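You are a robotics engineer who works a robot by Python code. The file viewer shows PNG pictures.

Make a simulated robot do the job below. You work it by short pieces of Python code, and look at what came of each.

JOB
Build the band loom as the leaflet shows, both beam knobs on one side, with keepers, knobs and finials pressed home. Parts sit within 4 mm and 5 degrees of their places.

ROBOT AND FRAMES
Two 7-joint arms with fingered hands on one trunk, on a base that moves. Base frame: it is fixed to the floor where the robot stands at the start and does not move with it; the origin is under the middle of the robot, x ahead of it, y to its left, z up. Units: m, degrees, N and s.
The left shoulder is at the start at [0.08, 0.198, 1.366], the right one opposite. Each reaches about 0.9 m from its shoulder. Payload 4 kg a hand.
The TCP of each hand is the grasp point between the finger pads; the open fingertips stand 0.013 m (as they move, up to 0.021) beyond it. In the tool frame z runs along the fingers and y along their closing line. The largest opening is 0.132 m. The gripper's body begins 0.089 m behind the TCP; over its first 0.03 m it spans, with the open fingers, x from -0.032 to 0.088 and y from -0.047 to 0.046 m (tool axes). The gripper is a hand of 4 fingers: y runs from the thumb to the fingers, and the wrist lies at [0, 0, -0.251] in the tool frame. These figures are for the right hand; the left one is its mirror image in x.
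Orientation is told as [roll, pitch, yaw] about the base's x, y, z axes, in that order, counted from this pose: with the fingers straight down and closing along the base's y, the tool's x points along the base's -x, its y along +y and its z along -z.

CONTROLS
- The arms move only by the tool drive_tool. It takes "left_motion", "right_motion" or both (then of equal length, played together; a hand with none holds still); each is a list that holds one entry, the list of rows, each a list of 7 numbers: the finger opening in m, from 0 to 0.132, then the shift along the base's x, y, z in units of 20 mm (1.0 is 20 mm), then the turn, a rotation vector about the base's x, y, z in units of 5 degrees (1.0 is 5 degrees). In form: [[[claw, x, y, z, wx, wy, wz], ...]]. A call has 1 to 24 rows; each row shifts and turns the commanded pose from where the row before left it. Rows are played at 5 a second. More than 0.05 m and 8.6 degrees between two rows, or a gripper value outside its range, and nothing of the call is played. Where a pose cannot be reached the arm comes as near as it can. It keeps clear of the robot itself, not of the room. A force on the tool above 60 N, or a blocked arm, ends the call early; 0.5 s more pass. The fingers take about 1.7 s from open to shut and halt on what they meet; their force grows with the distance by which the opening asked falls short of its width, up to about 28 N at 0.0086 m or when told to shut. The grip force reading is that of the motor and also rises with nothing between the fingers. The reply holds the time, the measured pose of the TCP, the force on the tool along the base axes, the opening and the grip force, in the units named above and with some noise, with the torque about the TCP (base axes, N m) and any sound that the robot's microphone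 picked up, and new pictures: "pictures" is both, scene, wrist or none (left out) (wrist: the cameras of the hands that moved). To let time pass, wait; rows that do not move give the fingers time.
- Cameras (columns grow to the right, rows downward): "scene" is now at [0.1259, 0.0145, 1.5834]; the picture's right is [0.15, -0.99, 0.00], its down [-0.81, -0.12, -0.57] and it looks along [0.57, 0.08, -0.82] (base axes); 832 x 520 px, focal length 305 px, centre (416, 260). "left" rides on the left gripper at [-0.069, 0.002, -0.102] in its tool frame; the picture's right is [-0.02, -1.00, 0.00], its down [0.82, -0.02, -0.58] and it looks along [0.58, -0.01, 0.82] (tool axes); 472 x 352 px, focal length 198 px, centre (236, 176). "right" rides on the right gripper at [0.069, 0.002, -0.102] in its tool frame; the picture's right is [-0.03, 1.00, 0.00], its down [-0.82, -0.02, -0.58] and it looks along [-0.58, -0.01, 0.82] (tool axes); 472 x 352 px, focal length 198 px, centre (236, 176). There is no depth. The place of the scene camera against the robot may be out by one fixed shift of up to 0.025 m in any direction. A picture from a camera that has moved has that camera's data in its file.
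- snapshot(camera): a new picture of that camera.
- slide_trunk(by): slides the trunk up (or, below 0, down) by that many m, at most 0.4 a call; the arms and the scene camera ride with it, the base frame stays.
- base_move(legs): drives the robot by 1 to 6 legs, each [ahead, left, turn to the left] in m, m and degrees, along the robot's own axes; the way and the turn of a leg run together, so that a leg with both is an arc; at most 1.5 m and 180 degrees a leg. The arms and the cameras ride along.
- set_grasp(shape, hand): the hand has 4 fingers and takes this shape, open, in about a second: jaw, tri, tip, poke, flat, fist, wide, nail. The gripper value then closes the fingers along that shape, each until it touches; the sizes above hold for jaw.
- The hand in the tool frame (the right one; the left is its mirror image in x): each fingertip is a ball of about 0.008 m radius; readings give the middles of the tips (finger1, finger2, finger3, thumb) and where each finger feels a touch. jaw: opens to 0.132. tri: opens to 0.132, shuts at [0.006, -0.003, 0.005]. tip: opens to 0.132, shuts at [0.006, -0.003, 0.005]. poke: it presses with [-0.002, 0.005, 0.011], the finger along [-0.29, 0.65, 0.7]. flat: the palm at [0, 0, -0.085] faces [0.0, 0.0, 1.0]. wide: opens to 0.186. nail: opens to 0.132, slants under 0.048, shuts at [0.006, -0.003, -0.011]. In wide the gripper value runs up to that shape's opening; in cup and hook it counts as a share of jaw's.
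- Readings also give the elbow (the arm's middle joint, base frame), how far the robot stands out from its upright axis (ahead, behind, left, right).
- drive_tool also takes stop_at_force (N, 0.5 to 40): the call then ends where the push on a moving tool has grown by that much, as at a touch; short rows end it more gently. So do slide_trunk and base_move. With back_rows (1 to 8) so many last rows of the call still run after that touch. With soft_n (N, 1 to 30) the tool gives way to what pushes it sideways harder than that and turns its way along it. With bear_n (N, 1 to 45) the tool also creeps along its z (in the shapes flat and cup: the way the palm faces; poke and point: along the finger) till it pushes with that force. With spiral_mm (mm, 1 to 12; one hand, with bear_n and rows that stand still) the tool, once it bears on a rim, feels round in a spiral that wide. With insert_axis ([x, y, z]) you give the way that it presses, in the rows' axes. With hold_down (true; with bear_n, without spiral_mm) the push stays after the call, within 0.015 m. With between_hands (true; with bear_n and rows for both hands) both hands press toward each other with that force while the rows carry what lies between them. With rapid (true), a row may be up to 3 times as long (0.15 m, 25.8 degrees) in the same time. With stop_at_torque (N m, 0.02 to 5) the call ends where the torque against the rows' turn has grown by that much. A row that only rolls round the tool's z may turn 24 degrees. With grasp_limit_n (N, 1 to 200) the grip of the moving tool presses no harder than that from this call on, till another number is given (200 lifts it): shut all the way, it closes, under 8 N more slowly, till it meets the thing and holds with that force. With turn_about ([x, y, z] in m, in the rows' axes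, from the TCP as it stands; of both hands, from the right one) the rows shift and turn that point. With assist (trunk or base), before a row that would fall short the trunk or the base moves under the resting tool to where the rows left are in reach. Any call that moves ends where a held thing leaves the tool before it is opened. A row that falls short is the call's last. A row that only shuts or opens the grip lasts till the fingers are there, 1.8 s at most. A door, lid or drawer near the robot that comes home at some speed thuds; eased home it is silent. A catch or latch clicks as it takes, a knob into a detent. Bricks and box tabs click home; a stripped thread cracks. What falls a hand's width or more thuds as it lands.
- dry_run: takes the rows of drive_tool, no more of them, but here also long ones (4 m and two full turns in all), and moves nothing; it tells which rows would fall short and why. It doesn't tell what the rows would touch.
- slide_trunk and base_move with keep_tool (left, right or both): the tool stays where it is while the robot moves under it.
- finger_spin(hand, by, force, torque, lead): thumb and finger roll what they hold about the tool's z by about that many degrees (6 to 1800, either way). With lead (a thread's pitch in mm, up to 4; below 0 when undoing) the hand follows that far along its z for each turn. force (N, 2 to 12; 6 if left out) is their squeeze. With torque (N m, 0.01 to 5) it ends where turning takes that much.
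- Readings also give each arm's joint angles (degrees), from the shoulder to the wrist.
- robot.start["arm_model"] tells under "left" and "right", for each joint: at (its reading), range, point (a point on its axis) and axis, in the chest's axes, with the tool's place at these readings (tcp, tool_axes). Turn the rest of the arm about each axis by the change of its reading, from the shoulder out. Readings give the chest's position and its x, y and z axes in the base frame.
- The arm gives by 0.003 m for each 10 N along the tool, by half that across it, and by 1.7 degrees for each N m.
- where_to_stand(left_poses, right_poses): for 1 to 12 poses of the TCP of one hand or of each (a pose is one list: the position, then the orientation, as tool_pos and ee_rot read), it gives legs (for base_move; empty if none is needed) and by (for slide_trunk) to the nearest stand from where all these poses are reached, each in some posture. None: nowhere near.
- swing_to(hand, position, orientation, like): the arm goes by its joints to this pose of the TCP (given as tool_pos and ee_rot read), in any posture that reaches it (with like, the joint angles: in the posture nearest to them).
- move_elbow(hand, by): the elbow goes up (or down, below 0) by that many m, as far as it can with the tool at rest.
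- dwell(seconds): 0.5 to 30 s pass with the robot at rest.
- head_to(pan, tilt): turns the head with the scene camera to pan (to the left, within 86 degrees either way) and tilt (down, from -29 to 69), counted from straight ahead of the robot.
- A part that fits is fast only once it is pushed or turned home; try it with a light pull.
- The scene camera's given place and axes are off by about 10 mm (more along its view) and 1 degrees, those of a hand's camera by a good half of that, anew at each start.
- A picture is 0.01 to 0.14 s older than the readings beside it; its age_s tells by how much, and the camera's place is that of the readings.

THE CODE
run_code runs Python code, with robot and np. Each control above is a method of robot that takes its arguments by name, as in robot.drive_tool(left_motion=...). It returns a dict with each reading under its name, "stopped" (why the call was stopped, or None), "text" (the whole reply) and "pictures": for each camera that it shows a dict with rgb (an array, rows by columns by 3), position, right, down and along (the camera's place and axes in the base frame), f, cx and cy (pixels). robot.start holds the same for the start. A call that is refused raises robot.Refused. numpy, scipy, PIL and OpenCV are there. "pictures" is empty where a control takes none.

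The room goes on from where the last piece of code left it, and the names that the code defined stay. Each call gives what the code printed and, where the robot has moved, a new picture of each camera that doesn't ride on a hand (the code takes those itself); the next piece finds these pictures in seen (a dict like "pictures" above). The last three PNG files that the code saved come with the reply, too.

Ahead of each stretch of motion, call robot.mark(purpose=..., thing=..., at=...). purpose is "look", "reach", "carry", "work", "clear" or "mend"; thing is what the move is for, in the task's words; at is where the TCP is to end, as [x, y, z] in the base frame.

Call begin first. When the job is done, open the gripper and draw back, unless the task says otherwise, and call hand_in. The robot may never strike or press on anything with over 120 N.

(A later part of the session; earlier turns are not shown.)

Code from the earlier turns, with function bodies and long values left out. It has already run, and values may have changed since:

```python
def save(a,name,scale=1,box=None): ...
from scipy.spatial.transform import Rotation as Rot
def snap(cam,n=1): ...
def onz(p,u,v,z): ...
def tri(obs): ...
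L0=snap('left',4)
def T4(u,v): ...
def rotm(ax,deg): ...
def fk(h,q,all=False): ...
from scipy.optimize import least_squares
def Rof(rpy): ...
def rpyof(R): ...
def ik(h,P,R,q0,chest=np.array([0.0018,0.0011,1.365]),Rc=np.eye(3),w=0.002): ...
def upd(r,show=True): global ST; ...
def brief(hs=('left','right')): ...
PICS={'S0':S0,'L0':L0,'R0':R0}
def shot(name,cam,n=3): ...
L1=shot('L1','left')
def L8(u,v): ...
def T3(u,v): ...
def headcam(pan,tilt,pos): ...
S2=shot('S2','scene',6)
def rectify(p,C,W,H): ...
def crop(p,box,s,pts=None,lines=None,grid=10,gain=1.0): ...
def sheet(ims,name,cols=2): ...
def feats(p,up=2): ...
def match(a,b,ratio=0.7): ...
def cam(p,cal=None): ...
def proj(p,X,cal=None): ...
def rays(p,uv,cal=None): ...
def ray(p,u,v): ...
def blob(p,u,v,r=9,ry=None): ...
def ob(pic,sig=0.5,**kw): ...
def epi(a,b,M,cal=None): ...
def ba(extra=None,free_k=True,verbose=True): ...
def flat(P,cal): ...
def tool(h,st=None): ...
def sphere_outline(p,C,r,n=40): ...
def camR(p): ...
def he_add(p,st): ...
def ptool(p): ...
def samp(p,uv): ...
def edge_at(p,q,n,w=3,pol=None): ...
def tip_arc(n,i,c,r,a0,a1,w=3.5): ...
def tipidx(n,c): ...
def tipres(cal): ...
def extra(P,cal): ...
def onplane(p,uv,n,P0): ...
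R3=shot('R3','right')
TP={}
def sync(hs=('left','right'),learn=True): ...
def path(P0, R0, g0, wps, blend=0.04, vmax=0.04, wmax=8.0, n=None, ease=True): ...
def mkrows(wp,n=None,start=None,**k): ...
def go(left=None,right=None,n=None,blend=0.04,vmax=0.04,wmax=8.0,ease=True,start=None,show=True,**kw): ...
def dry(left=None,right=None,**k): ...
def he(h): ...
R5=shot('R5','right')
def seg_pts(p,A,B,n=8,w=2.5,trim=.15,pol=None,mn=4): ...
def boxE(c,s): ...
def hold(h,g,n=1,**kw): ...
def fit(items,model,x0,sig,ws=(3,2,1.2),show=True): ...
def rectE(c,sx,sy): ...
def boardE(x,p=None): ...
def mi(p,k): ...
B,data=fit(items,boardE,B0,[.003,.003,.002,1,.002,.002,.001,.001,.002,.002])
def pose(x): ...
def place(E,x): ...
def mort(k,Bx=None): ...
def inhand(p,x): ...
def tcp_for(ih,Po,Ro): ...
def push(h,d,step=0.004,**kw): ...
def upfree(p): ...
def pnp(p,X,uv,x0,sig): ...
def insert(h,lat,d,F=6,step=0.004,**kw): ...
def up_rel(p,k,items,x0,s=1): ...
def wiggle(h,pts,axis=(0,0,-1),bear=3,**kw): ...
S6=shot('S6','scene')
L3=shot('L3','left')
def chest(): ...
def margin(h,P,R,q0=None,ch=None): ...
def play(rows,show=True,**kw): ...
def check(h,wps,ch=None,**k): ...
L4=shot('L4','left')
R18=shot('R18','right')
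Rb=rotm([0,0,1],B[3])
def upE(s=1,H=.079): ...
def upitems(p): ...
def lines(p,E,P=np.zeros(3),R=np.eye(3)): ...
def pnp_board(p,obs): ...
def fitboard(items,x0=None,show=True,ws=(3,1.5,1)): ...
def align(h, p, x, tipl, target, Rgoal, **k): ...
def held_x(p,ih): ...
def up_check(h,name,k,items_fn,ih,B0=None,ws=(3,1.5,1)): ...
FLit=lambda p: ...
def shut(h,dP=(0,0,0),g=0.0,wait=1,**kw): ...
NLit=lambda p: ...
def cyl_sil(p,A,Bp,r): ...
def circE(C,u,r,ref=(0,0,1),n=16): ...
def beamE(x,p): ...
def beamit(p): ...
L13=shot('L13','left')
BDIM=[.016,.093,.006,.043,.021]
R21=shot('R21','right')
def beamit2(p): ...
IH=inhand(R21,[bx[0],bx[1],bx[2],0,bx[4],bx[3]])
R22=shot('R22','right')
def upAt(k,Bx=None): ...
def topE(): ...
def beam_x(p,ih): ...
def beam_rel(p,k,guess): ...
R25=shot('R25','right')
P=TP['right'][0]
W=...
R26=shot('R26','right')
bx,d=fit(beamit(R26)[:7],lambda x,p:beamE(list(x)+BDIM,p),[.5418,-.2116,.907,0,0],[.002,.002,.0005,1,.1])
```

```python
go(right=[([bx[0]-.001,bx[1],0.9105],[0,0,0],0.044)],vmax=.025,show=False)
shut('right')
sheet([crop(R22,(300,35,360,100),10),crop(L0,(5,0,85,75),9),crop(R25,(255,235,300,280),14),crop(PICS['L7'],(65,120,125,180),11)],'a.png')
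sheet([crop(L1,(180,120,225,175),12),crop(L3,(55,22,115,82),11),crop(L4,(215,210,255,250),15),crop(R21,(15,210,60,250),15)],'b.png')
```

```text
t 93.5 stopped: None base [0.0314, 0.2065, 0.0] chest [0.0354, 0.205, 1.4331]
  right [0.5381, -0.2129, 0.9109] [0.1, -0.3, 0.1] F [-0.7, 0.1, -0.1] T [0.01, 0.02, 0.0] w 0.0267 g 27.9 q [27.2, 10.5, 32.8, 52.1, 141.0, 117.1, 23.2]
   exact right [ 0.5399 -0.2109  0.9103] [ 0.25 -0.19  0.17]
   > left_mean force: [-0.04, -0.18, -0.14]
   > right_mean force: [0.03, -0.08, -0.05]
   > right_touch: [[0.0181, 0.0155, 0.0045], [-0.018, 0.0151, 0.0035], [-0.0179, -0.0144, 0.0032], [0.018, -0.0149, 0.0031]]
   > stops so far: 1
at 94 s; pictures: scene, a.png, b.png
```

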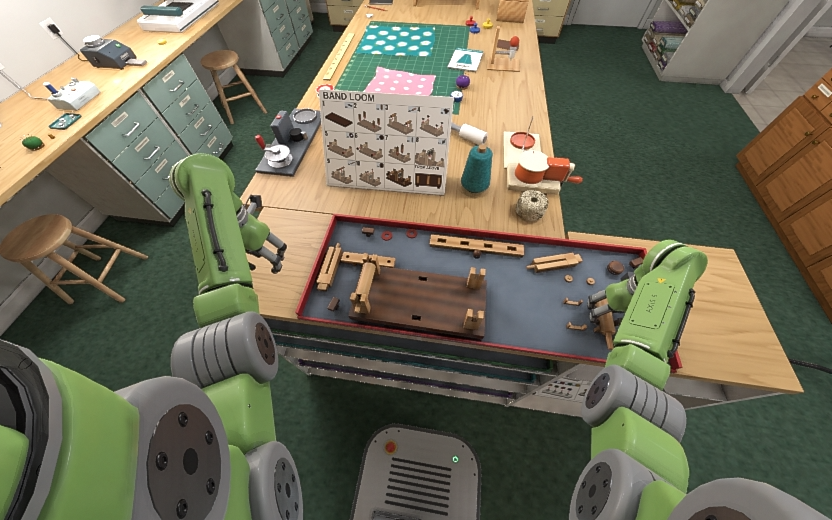

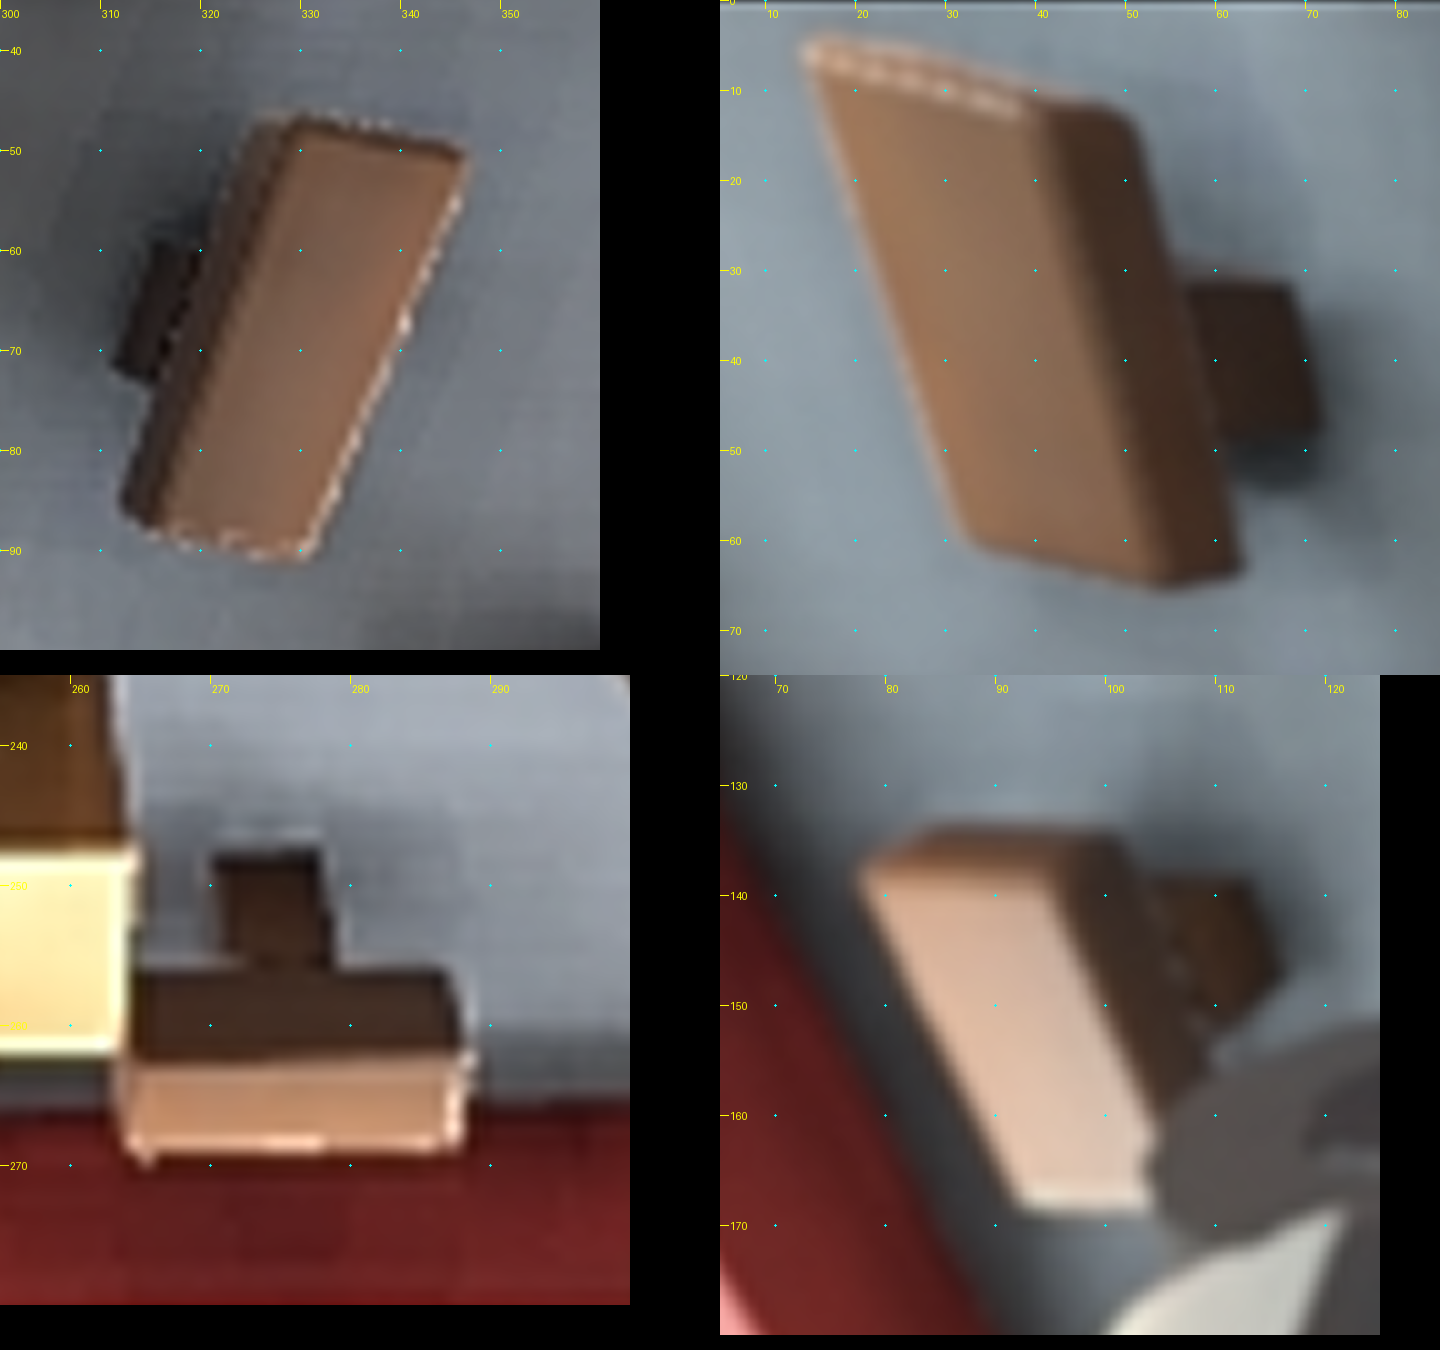

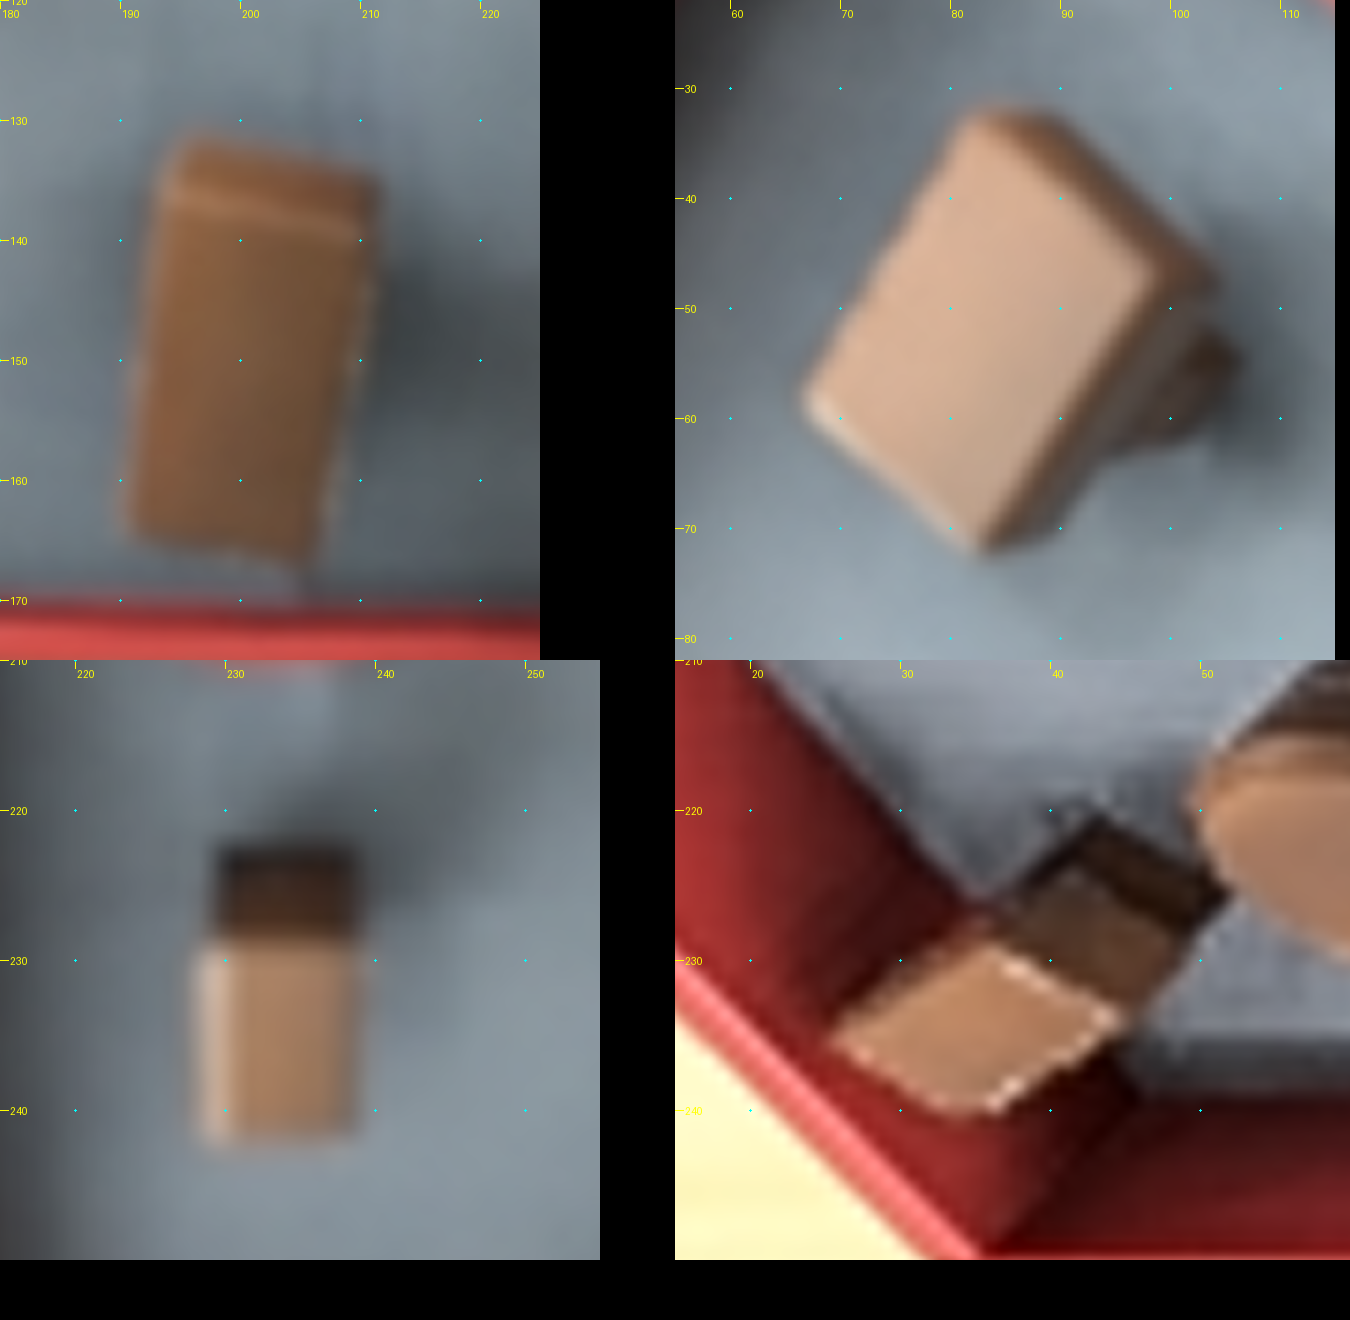

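```python
def kp(d,code):
    L,W,T,tw,th=d;lvl,sx,sy=code
    return np.array([sx*W/2,sy*(tw if lvl==2 else L)/2,[0,-T,-T-th][lvl]])
# local y = long axis. K2 is turned about -100 deg: local +y points to +x, local +x points to -y
o2=[(R22,(0,1,-1),(329,47.5)),(R22,(0,-1,-1),(347,50)),(R22,(0,-1,1),(331.5,91)),(R22,(0,1,1),(315.5,88)),(R22,(2,1,-1),(315.3,59)),(R22,(2,1,1),(311,71.5)),
    (L0,(0,-1,1),(14,5)),(L0,(0,1,1),(41.5,11.5)),(L0,(0,1,-1),(54.5,65)),(L0,(0,-1,-1),(32.5,60.5)),(L0,(1,1,1),(50.5,12.5)),(L0,(1,1,-1),(63.3,63.8)),(L0,(2,1,1),(68.5,31.3)),(L0,(2,1,-1),(72,49)),
    (L1,(0,-1,1),(193.3,136)),(L1,(0,1,1),(211,139)),(L1,(0,1,-1),(206,167.5)),(L1,(0,-1,-1),(190,164.7))]
L7=PICS['L7']
o1=[(R25,(0,-1,-1),(263.3,263)),(R25,(0,-1,1),(288.3,262.3)),(R25,(0,1,1),(287.8,268.8)),(R25,(0,1,-1),(263.7,269.3)),(R25,(1,-1,1),(287,256)),(R25,(2,-1,-1),(270,247.7)),(R25,(2,-1,1),(278,247.5)),
    (L7,(0,1,-1),(77.5,138.3)),(L7,(0,-1,-1),(95,138.8)),(L7,(0,1,1),(92,168.7)),(L7,(1,-1,-1),(101.5,134.5)),(L7,(2,-1,-1),(113,138.5)),(L7,(2,-1,1),(116.7,147.5)),
    (L3,(0,1,-1),(82,31.5)),(L3,(0,-1,-1),(99.5,46.5)),(L3,(0,-1,1),(82.5,72.8)),(L3,(0,1,1),(66,59)),(L4,(0,1,-1),(228,229)),(L4,(0,-1,-1),(239.3,229)),(L4,(0,-1,1),(239,242.5)),(L4,(0,1,1),(228,242.3))]
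pl=[R22,L0,L1,R25,L7,L3,L4]
def f(y):
    d=y[:5];r=[]
    for oo,k in((o2,y[5:9]),(o1,y[9:13])):
        for p,c,uv in oo:
            j=[id(q) for q in pl].index(id(p))
            r+=list((proj(p,rotm([0,0,1],k[3])@kp(d,c)+k[:3]+y[13+3*j:16+3*j])-uv)/.5)
    return np.r_[r,y[13:]/.0009]
s=least_squares(f,np.r_[.036,.018,.01,.012,.015,.455,.48,.915,-100,.725,.45,.915,0,np.zeros(21)],x_scale=np.r_[[.001]*8,1,[.001]*3,1,[.001]*21])
print(s.x[:5],s.x[5:9],s.x[9:13],np.abs(s.fun).mean());KD=s.x[:5];K2=s.x[5:9];K1=s.x[9:13]
```

```text
[0.0347 0.0171 0.0095 0.0122 0.0152] [   0.4696    0.4915    0.9113 -100.691 ] [0.7244 0.4581 0.9128 0.7234] 0.6133018492948475
at 94 s; pictures: none, as the robot has not moved
```

```python
def line_tri(obs,axis):
    # a line parallel to an axis, seen as points in several pictures: solve its other two coordinates
    o_=[k for k in range(3) if k!=axis];A=[];b=[]
    for p,u,v in obs:
        o,d=rays(p,[u,v]);n=np.array([d[o_[1]],-d[o_[0]]]);n/=np.linalg.norm(n);A.append(n);b.append(n@o[o_])
    A=np.array(A);x=np.linalg.lstsq(A,np.array(b),rcond=None)[0];return x,A@x-b
sheet([crop(R22,(290,0,350,40),10),crop(L1,(150,155,210,195),10),crop(L4,(170,120,240,175),9),crop(R25,(160,245,230,300),9),crop(L13,(185,140,245,190),10),crop(R22,(170,225,240,275),9)],'a.png')
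```

```text
at 94 s; pictures: a.png
```

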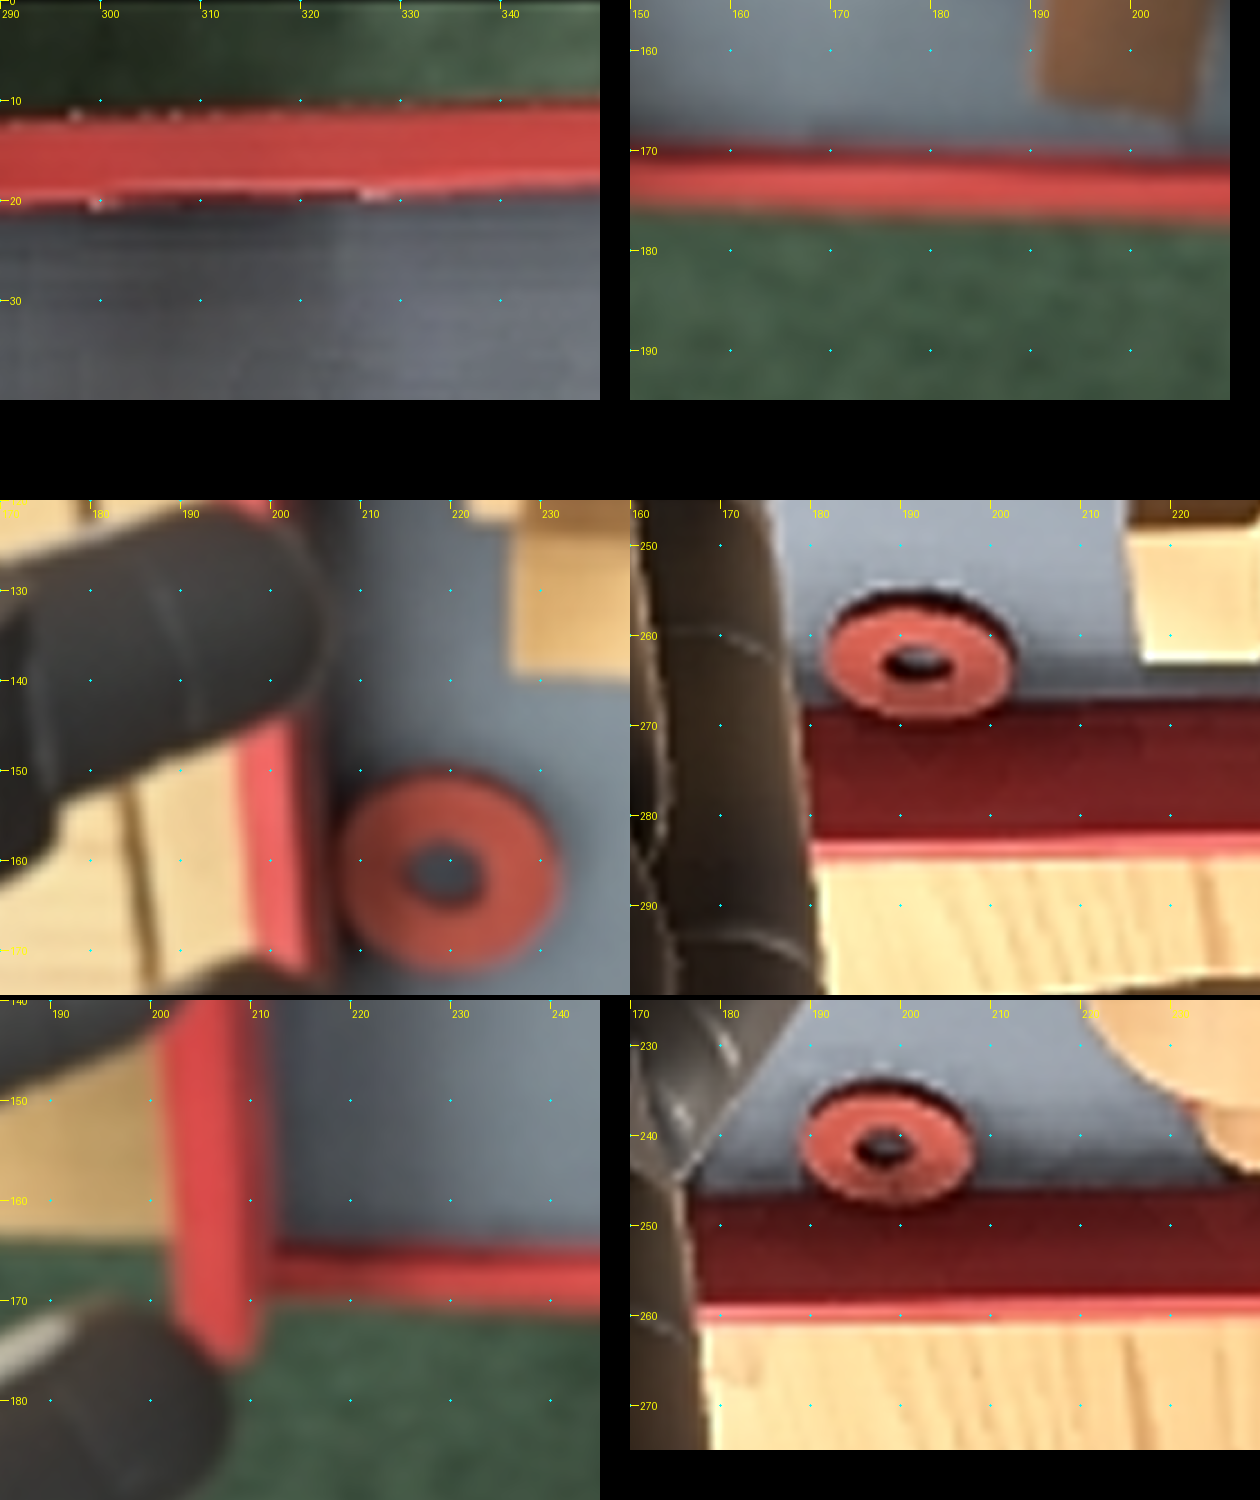

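```python
print('near rim inner top',line_tri([(R22,320,19.4),(L1,180,171.6),(L13,230,166.7)],1),'outer top',line_tri([(R22,320,10.7),(L1,180,176.3),(L13,230,170.3)],1),'inner foot',line_tri([(R22,320,19.8),(L1,180,170),(L13,230,164.3)],1))
print('far rim inner top',line_tri([(L4,203,160),(R25,200,282.4),(R22,200,258.7)],1),'foot',line_tri([(L4,207,170),(R25,210,267.2),(R22,215,246.2)],1))
print('washer2',tri([(L4,219.3,161.6),(R25,192.2,262.8),(R22,198.4,241.2)]))
print('left rim',onz(L13,208.8,160,.912),onz(L13,212.2,160,.887))
tgt=(mort('NR')+mort('FR'))/2
robot.mark(purpose='carry',thing='second beam',at=list(tgt+[0,0,.056]))
Pt,Rt=tcp_for(IH,tgt+[0,0,.056],Rb);P=TP['right'][0]
WR=[(P+[0,0,.05],None,None),([0.525,0.02,1.028],Rt,None),(Pt+[0,-.004,.058],None,None),(Pt+[0,0,.041],None,None)]
def pinch_pose(h,c,psi,pitch=0,side=1):
    # TCP pose that puts the middle of the camera-side finger pair (side=1) on c
    R=Rof([0,pitch,psi]) if np.size(psi)==1 else (Rof(psi) if np.size(psi)==3 else psi)
    return np.array(c)-R@[(.018 if h=='right' else -.018)*side,0,.005],R
Pk,Rk=pinch_pose('left',K2[:3]+[0,0,-.005],K2[3]+90);print(Pk)
WL=[([Pk[0]+.005,.52,1.0],Rk,0.034),(Pk+[0,0,.05],None,0.034)]
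dry(left=WL,right=WR,blend=.025)
```

```text
near rim inner top (array([0.4315, 0.894 ]), array([-0.    , -0.0003,  0.0003])) outer top (array([0.4254, 0.8943]), array([-0.0001, -0.001 ,  0.0011])) inner foot (array([0.4316, 0.8897]), array([-0.0001, -0.0009,  0.0009]))
far rim inner top (array([0.7675, 0.9123]), array([ 0.    ,  0.0002, -0.0002])) foot (array([0.7674, 0.8867]), array([ 0.    ,  0.0002, -0.0002]))
washer2 (array([0.7491, 0.3255, 0.889 ]), [0.0001, 0.0007, 0.0006])
left rim [0.4517 0.5751 0.912 ] [0.4366 0.5747 0.887 ]
[0.4519 0.4948 0.9113]
12 rows; every row is in reach
left fingertips at the last pose, as now bent (base frame): [[0.475, 0.521, 0.955], [0.439, 0.527, 0.955], [0.429, 0.472, 0.955], [0.465, 0.467, 0.955]]
right fingertips at the last pose, as now bent (base frame): [[0.501, 0.145, 1.007], [0.537, 0.145, 1.007], [0.537, 0.105, 1.008], [0.501, 0.106, 1.009]]
at 94 s; pictures: scene
```

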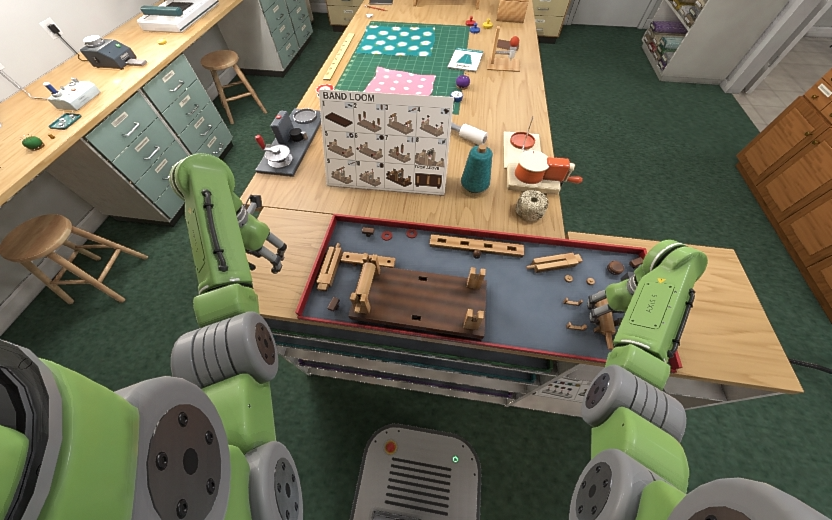

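```python
def in_tool(p,uv,xt):
    P,R=ptool(p);return R.T@(onplane(p,np.array(uv,float),R[:,0],P+R[:,0]*xt)-P)
for n,w,dj,mj,edge in [('R3',.132,(366,147),(383.5,181),(409.5,190)),('R4',.06,(327.5,144.3),(372,178.3),(397,186)),('R5',.033,(306.5,143.7),(354,175),(378,182)),('R21',.0256,(302,143.3),(346.5,174),(371,181)),('R7',.0125,(292.5,143),(338,172.3),(360.5,178))]:
    print(n,w,'distal',in_tool(PICS[n],dj,.027),'middle',in_tool(PICS[n],mj,.028),'outer',in_tool(PICS[n],edge,.028))
for uv in [(405,290),(318,295),(350,268)]: print(in_tool(R5,uv,.018),in_tool(R5,uv,.028))
```

```text
R3 0.132 distal [ 0.027   0.0673 -0.0181] middle [ 0.028   0.0569 -0.0493] outer [ 0.028   0.0627 -0.0551]
R4 0.06 distal [ 0.027   0.0489 -0.0137] middle [ 0.028   0.0535 -0.0473] outer [ 0.028   0.0599 -0.0526]
R5 0.033 distal [ 0.027   0.038  -0.0123] middle [ 0.028   0.0477 -0.0447] outer [ 0.028   0.0544 -0.0499]
R21 0.0256 distal [ 0.027   0.0357 -0.0116] middle [ 0.028   0.045  -0.0439] outer [ 0.028   0.0521 -0.0491]
R7 0.0125 distal [ 0.027   0.0307 -0.0109] middle [ 0.028   0.0421 -0.0425] outer [ 0.028   0.0492 -0.0469]
[ 0.018   0.0445 -0.0852] [ 0.028   0.0368 -0.0899]
[ 0.018   0.0208 -0.0862] [ 0.028   0.0172 -0.0906]
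[ 0.018   0.0328 -0.0788] [ 0.028   0.0271 -0.0845]
at 94 s; pictures: none, as the robot has not moved
```

```python
def hand_spheres(h,w):
    ws=[0,.0125,.0256,.033,.06,.132];I=lambda a:np.interp(w,ws,a)
    tip=[w/2+.008,.005];dj=[I([.026,.0307,.0357,.038,.0489,.0673]),I([-.0105,-.0109,-.0116,-.0123,-.0137,-.0181])]
    mj=[I([.039,.0421,.045,.0477,.0535,.0569]),I([-.042,-.0425,-.0439,-.0447,-.0473,-.0493])];bj=[.033,-.09];S=[]
    for x in(-.018,.018):
        for s in(-1,1):
            for a,b,ra,rb,n in((tip,dj,.008,.0095,3),(dj,mj,.0095,.012,4),(mj,bj,.012,.013,4)):
                for t in np.linspace(0,1,n): S.append([x,s*(a[0]+t*(b[0]-a[0])),a[1]+t*(b[1]-a[1]),ra+t*(rb-ra)])
    m=1 if h=='right' else -1
    for z in(-.104,-.125,-.15):
        for x in(-.018,0,.018):
            for y in(-.032,0,.032): S.append([x,y,z,.016])
    for z in(-.18,-.21,-.25): S.append([0,0,z,.05 if z>-.24 else .065])
    S+=[[m*.072,0,-.112,.022],[m*.072,0,-.135,.02],[m*.055,0,-.165,.016]]
    return np.array(S)
OBJ={}
def addbox(n,c,s,yaw=0): OBJ[n]=(np.array(c,float),np.array(s,float)/2,rotm([0,0,1],yaw))
addbox('floor',[.6,.1,.867],[.38,1.6,.04]);addbox('farrim',[.7705,.1,.9],[.006,1.0,.025]);addbox('nearrim',[.4285,.1,.89],[.006,1.0,.009])
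addbox('leftrim',[.6,.578,.9],[.35,.006,.025]);addbox('rightrim',[.6,-.362,.9],[.35,.006,.025])
addbox('board',[B[0],B[1],.9],[.16,.35,.027],B[3])
for k in('NL','NR','FL','FR'): addbox('up'+k,mort(k)+[0,0,.0395],[.018,.036,.079],B[3])
addbox('beamL',(mort('NL')+mort('FL'))/2+[0,0,.056],[.095,.032,.032]);addbox('axleL',mort('NL')+[-.018,0,.056],[.028,.012,.012])
addbox('rack',[.726,.124,.894],[.036,.282,.015]);addbox('heddle',[.538,-.305,.928],[.118,.007,.08]);addbox('hstand',[.538,-.305,.894],[.13,.03,.015])
addbox('bar',[.625,.434,.899],[.03,.16,.014]);addbox('post2',[.605,.546,.899],[.14,.036,.024])
addbox('knob2',[.5945,-.26,.899],[.04,.04,.024]);addbox('knob1',[.704,-.277,.899],[.04,.04,.024])
addbox('leaflet',[1.02,.44,1.0],[.2,.46,.28]);addbox('cone',[.96,.10,.96],[.09,.09,.18]);addbox('ball',[.85,-.045,.92],[.085,.085,.08])
def clear(h,P,R,w,skip=(),extra=None):
    S=hand_spheres(h,w)
    if extra is not None: S=np.vstack([S,extra])
    X=S[:,:3]@R.T+P;out={}
    for n,(c,hs,Ro) in OBJ.items():
        if n in skip: continue
        q=abs((X-c)@Ro)-hs;d=np.linalg.norm(np.maximum(q,0),axis=1)+np.minimum(q.max(1),0)-S[:,3];out[n]=d.min()
    return out
def clearpath(h,wps,skip=(),extra=None,w=None,start=None,lim=.012,**k):
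    P,R=start or TP[h];rows=mkrows({h:wps},60,{h:(P,R)},**k)[h];best={}
    for x in rows:
        P=P+np.array(x[1:4])*.02;R=Rot.from_rotvec(np.radians(np.array(x[4:])*5)).as_matrix()@R
        for n,d in clear(h,P,R,w or x[0],skip,extra).items(): best[n]=min(best.get(n,9),d)
    print('clearance',h,{n:round(float(d)*1000,1) for n,d in best.items() if d<lim})
WL=[([Pk[0]+.005,.52,1.0],Rk,0.032),(Pk+[0,0,.045],None,0.032)]
clearpath('left',WL+[(Pk,None,None)],blend=.025);clearpath('right',WR,w=.03,blend=.025)
go(left=WL,right=WR,blend=.025)
R27=shot('R27','right');L14=shot('L14','left')
def keepE(x): 
    L,W,T,tw,th=.0355,.0175,.010,.0122,.015
    return place(rectE([0,0,0],W,L)+rectE([0,0,-T],W,L)+rectE([0,0,-T-th],W,tw),x)
sheet([crop(R27,(170,0,310,260),4,lines=lines(R27,place(topE(),upAt('NR')))),crop(L14,(150,20,330,200),5,lines=lines(L14,keepE(np.r_[K2[:3],0,0,K2[3]])))],'a.png')
```

```text
clearance left {'floor': 11.3, 'nearrim': 3.8, 'board': 5.4, 'upNL': 6.4}
clearance right {'knob2': 9.0}
t 97.0 stopped: None base [0.0314, 0.2065, 0.0] chest [0.0351, 0.2063, 1.433]
  left [0.4522, 0.4973, 0.956] [0.1, 0.2, -10.6] F [1.1, 0.1, -0.5] T [0.02, 0.03, -0.02] w 0.0326 g 0.0 q [15.5, -36.1, 79.7, 54.6, 41.5, -121.4, 105.8]
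  right [0.5195, 0.1245, 1.0131] [-0.4, 0.8, -0.6] F [0.8, 0.3, -0.5] T [0.03, 0.01, 0.0] w 0.0268 g 28.6 q [-16.5, -6.7, 55.4, 63.9, 118.4, 149.5, 45.2]
   exact left [0.4524 0.4947 0.9564] [  0.16   0.17 -10.55]
   exact right [0.5193 0.1259 1.0151] [-0.42  0.8  -0.58]
   > right_touch: [[0.0178, 0.0145, 0.0045], [-0.0177, 0.015, 0.0039], [-0.0178, -0.0157, 0.0034], [0.0182, -0.0146, 0.0031]]
   > stops so far: 1
at 97 s; pictures: scene, a.png
```

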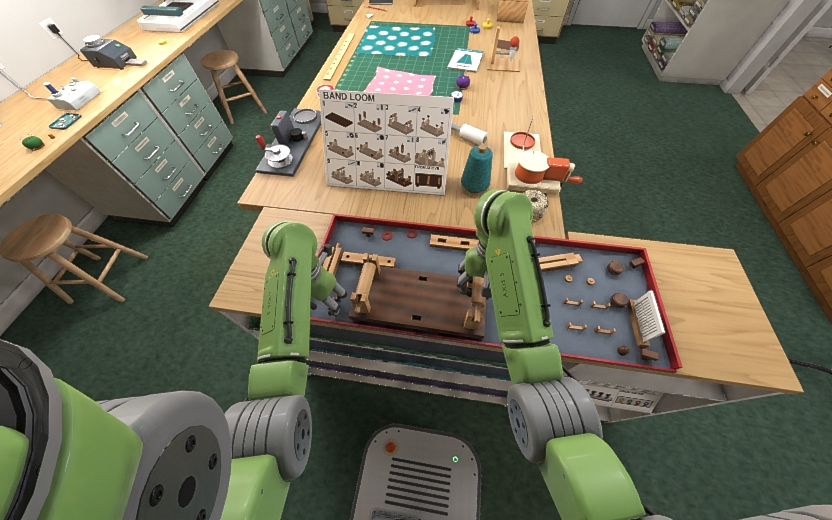

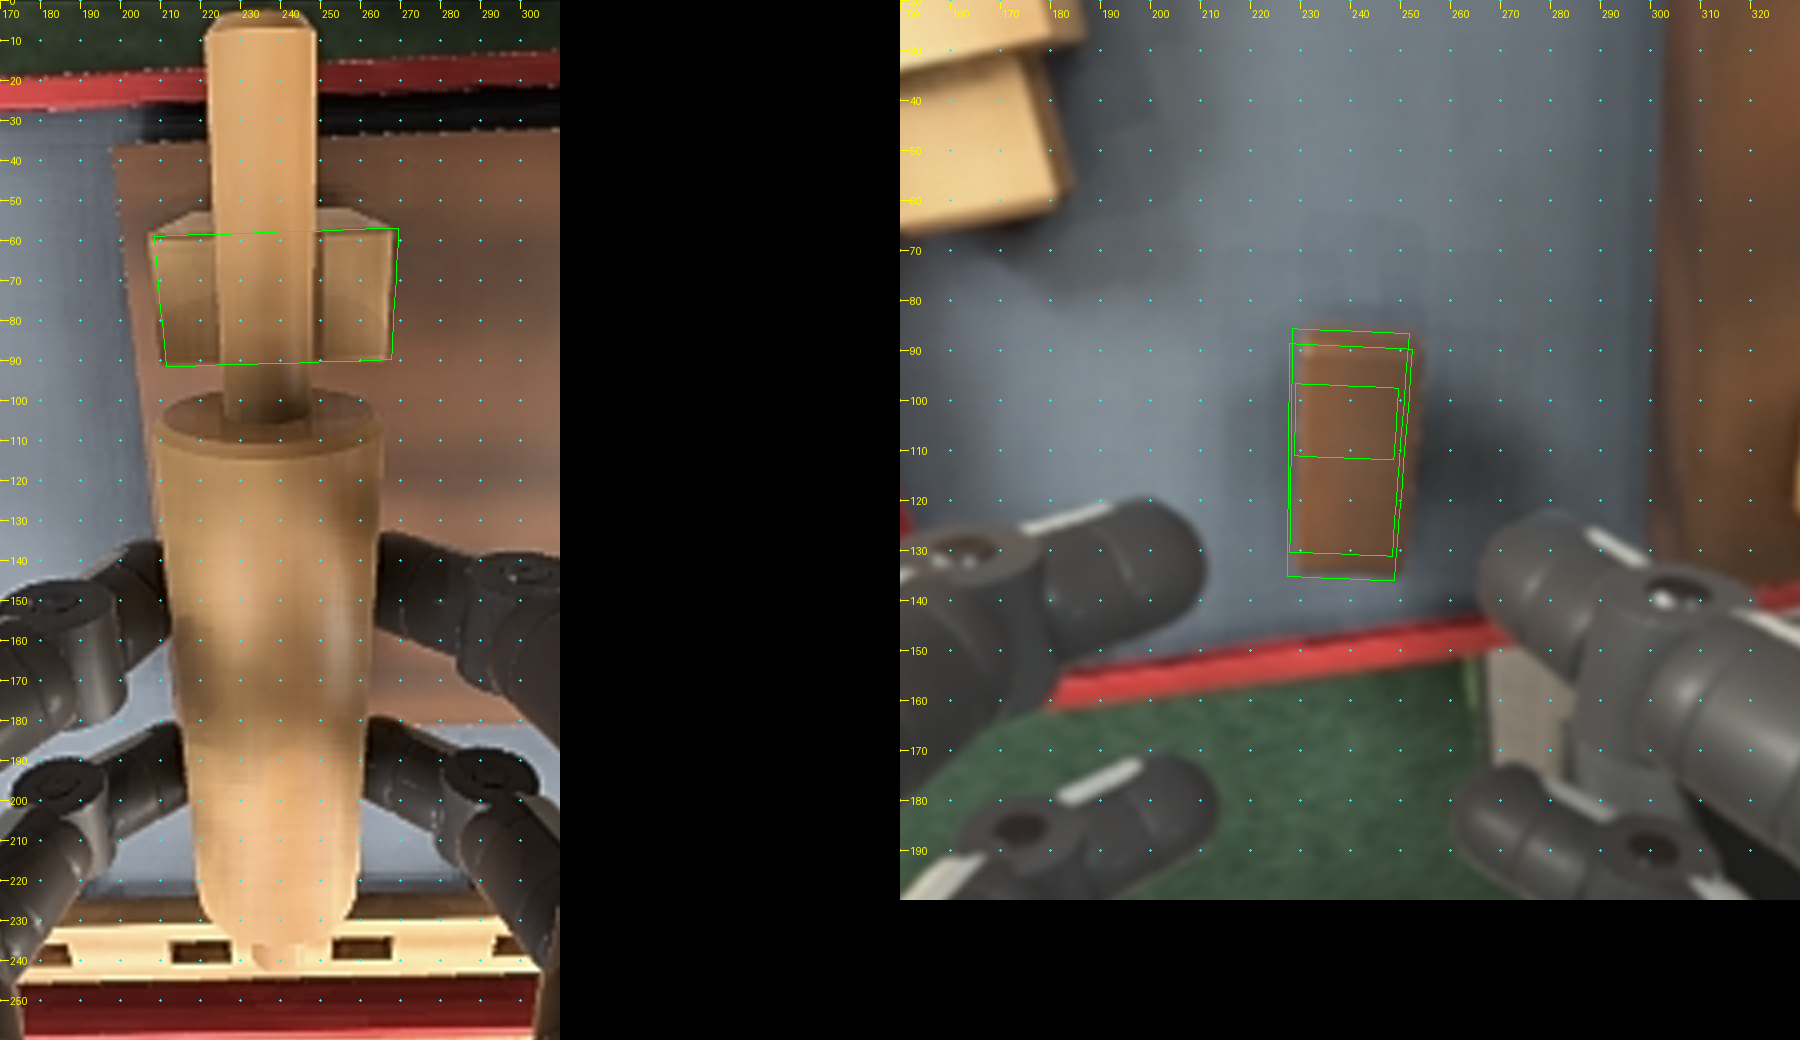

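```python
bx,ux=beam_rel(R27,'NR',[(207,58.7),(268.3,57),(210,91.5),(267,89.5)])
dx=.0016-(bx[0]-BDIM[1]/2-ux[0]-.009);dy=ux[1]-.0005-bx[1];print(dx,dy)
assert abs(dx)<.004 and abs(dy)<.004
r=insert('right',[dx,dy,0],[0,0,-.052],F=4,step=.005)
R28=shot('R28','right');crop(R28,(150,0,330,280),4).save('a.png')
```

```text
fit [0.4616 0.1277 0.9928] 
 sd [0.0001 0.0001 0.0005] 
 res [(0, -0.05), (2, -0.05), (1, -0.3), (1, 0.38), (3, -0.02), (3, 0.04)]
beam [ 0.5192  0.126   1.015  -0.8584  1.5715] upright [0.4616 0.1277 0.9928] near gap 0.002142941212111957 dy 0.0011993776478790574 axis above top 0.022120094236511734
-0.000542941212111957 0.0011993776478790574
t 100.0 stopped: stopped in row 12 (right hand): the force on the tool changed by as much as was asked; the commanded pose now lies on the row's line, as far along as the tool got base [0.0314, 0.2065, 0.0] chest [0.0355, 0.2067, 1.4327]
  right [0.5197, 0.126, 0.9695] [-0.4, 0.8, -0.6] F [-0.7, 0.1, -0.6] T [-0.05, -0.03, 0.0] w 0.0267 g 28.0 q [-16.6, -4.0, 44.8, 67.3, 125.9, 139.8, 53.0]
   exact right [0.5203 0.1273 0.9692] [-0.47  0.86 -0.58]
   > right_touch: [[0.0176, 0.015, 0.0044], [-0.0183, 0.0153, 0.0041], [-0.0185, -0.0153, 0.0029], [0.0186, -0.0149, 0.0024]]
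   > stops so far: 1
   went [ 0.001   0.0014 -0.0459]
at 100 s; pictures: scene, a.png
```

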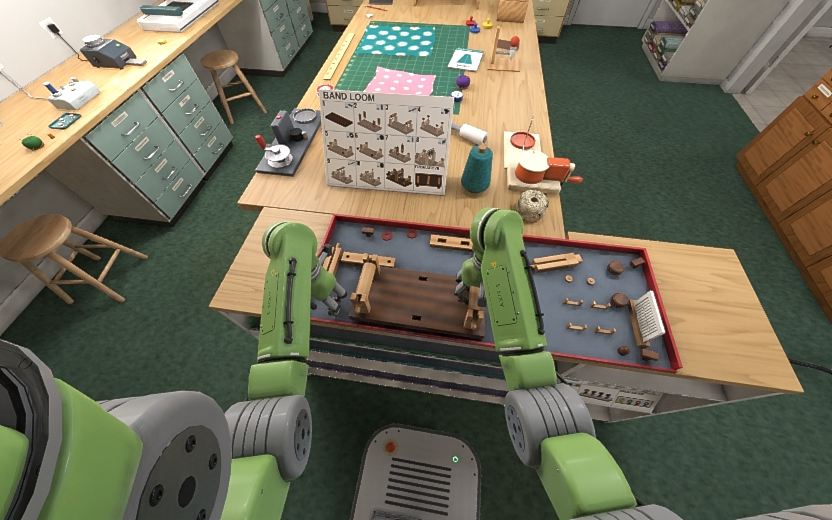

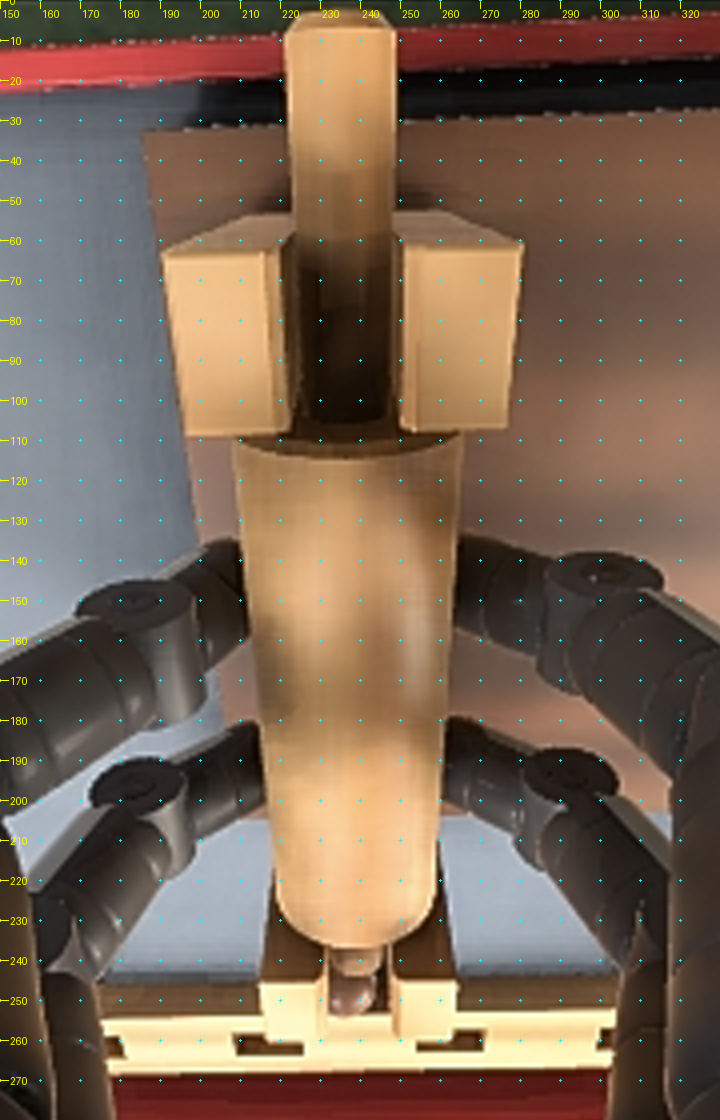

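```python
sheet([crop(R26,(50,0,210,110),6),crop(R18,(0,5,130,100),7)],'a.png')
S8=shot('S8','scene',5)
sheet([crop(S6,(585,290,665,385),10),crop(S8,(600,280,690,375),10)],'b.png')
sheet([crop(S6,(580,245,640,290),15),crop(S8,(595,240,655,285),15),crop(R3,(20,275,80,320),15),crop(S2,(465,135,510,180),15)],'c.png')
```

```text
at 100 s; pictures: a.png, b.png, c.png
```

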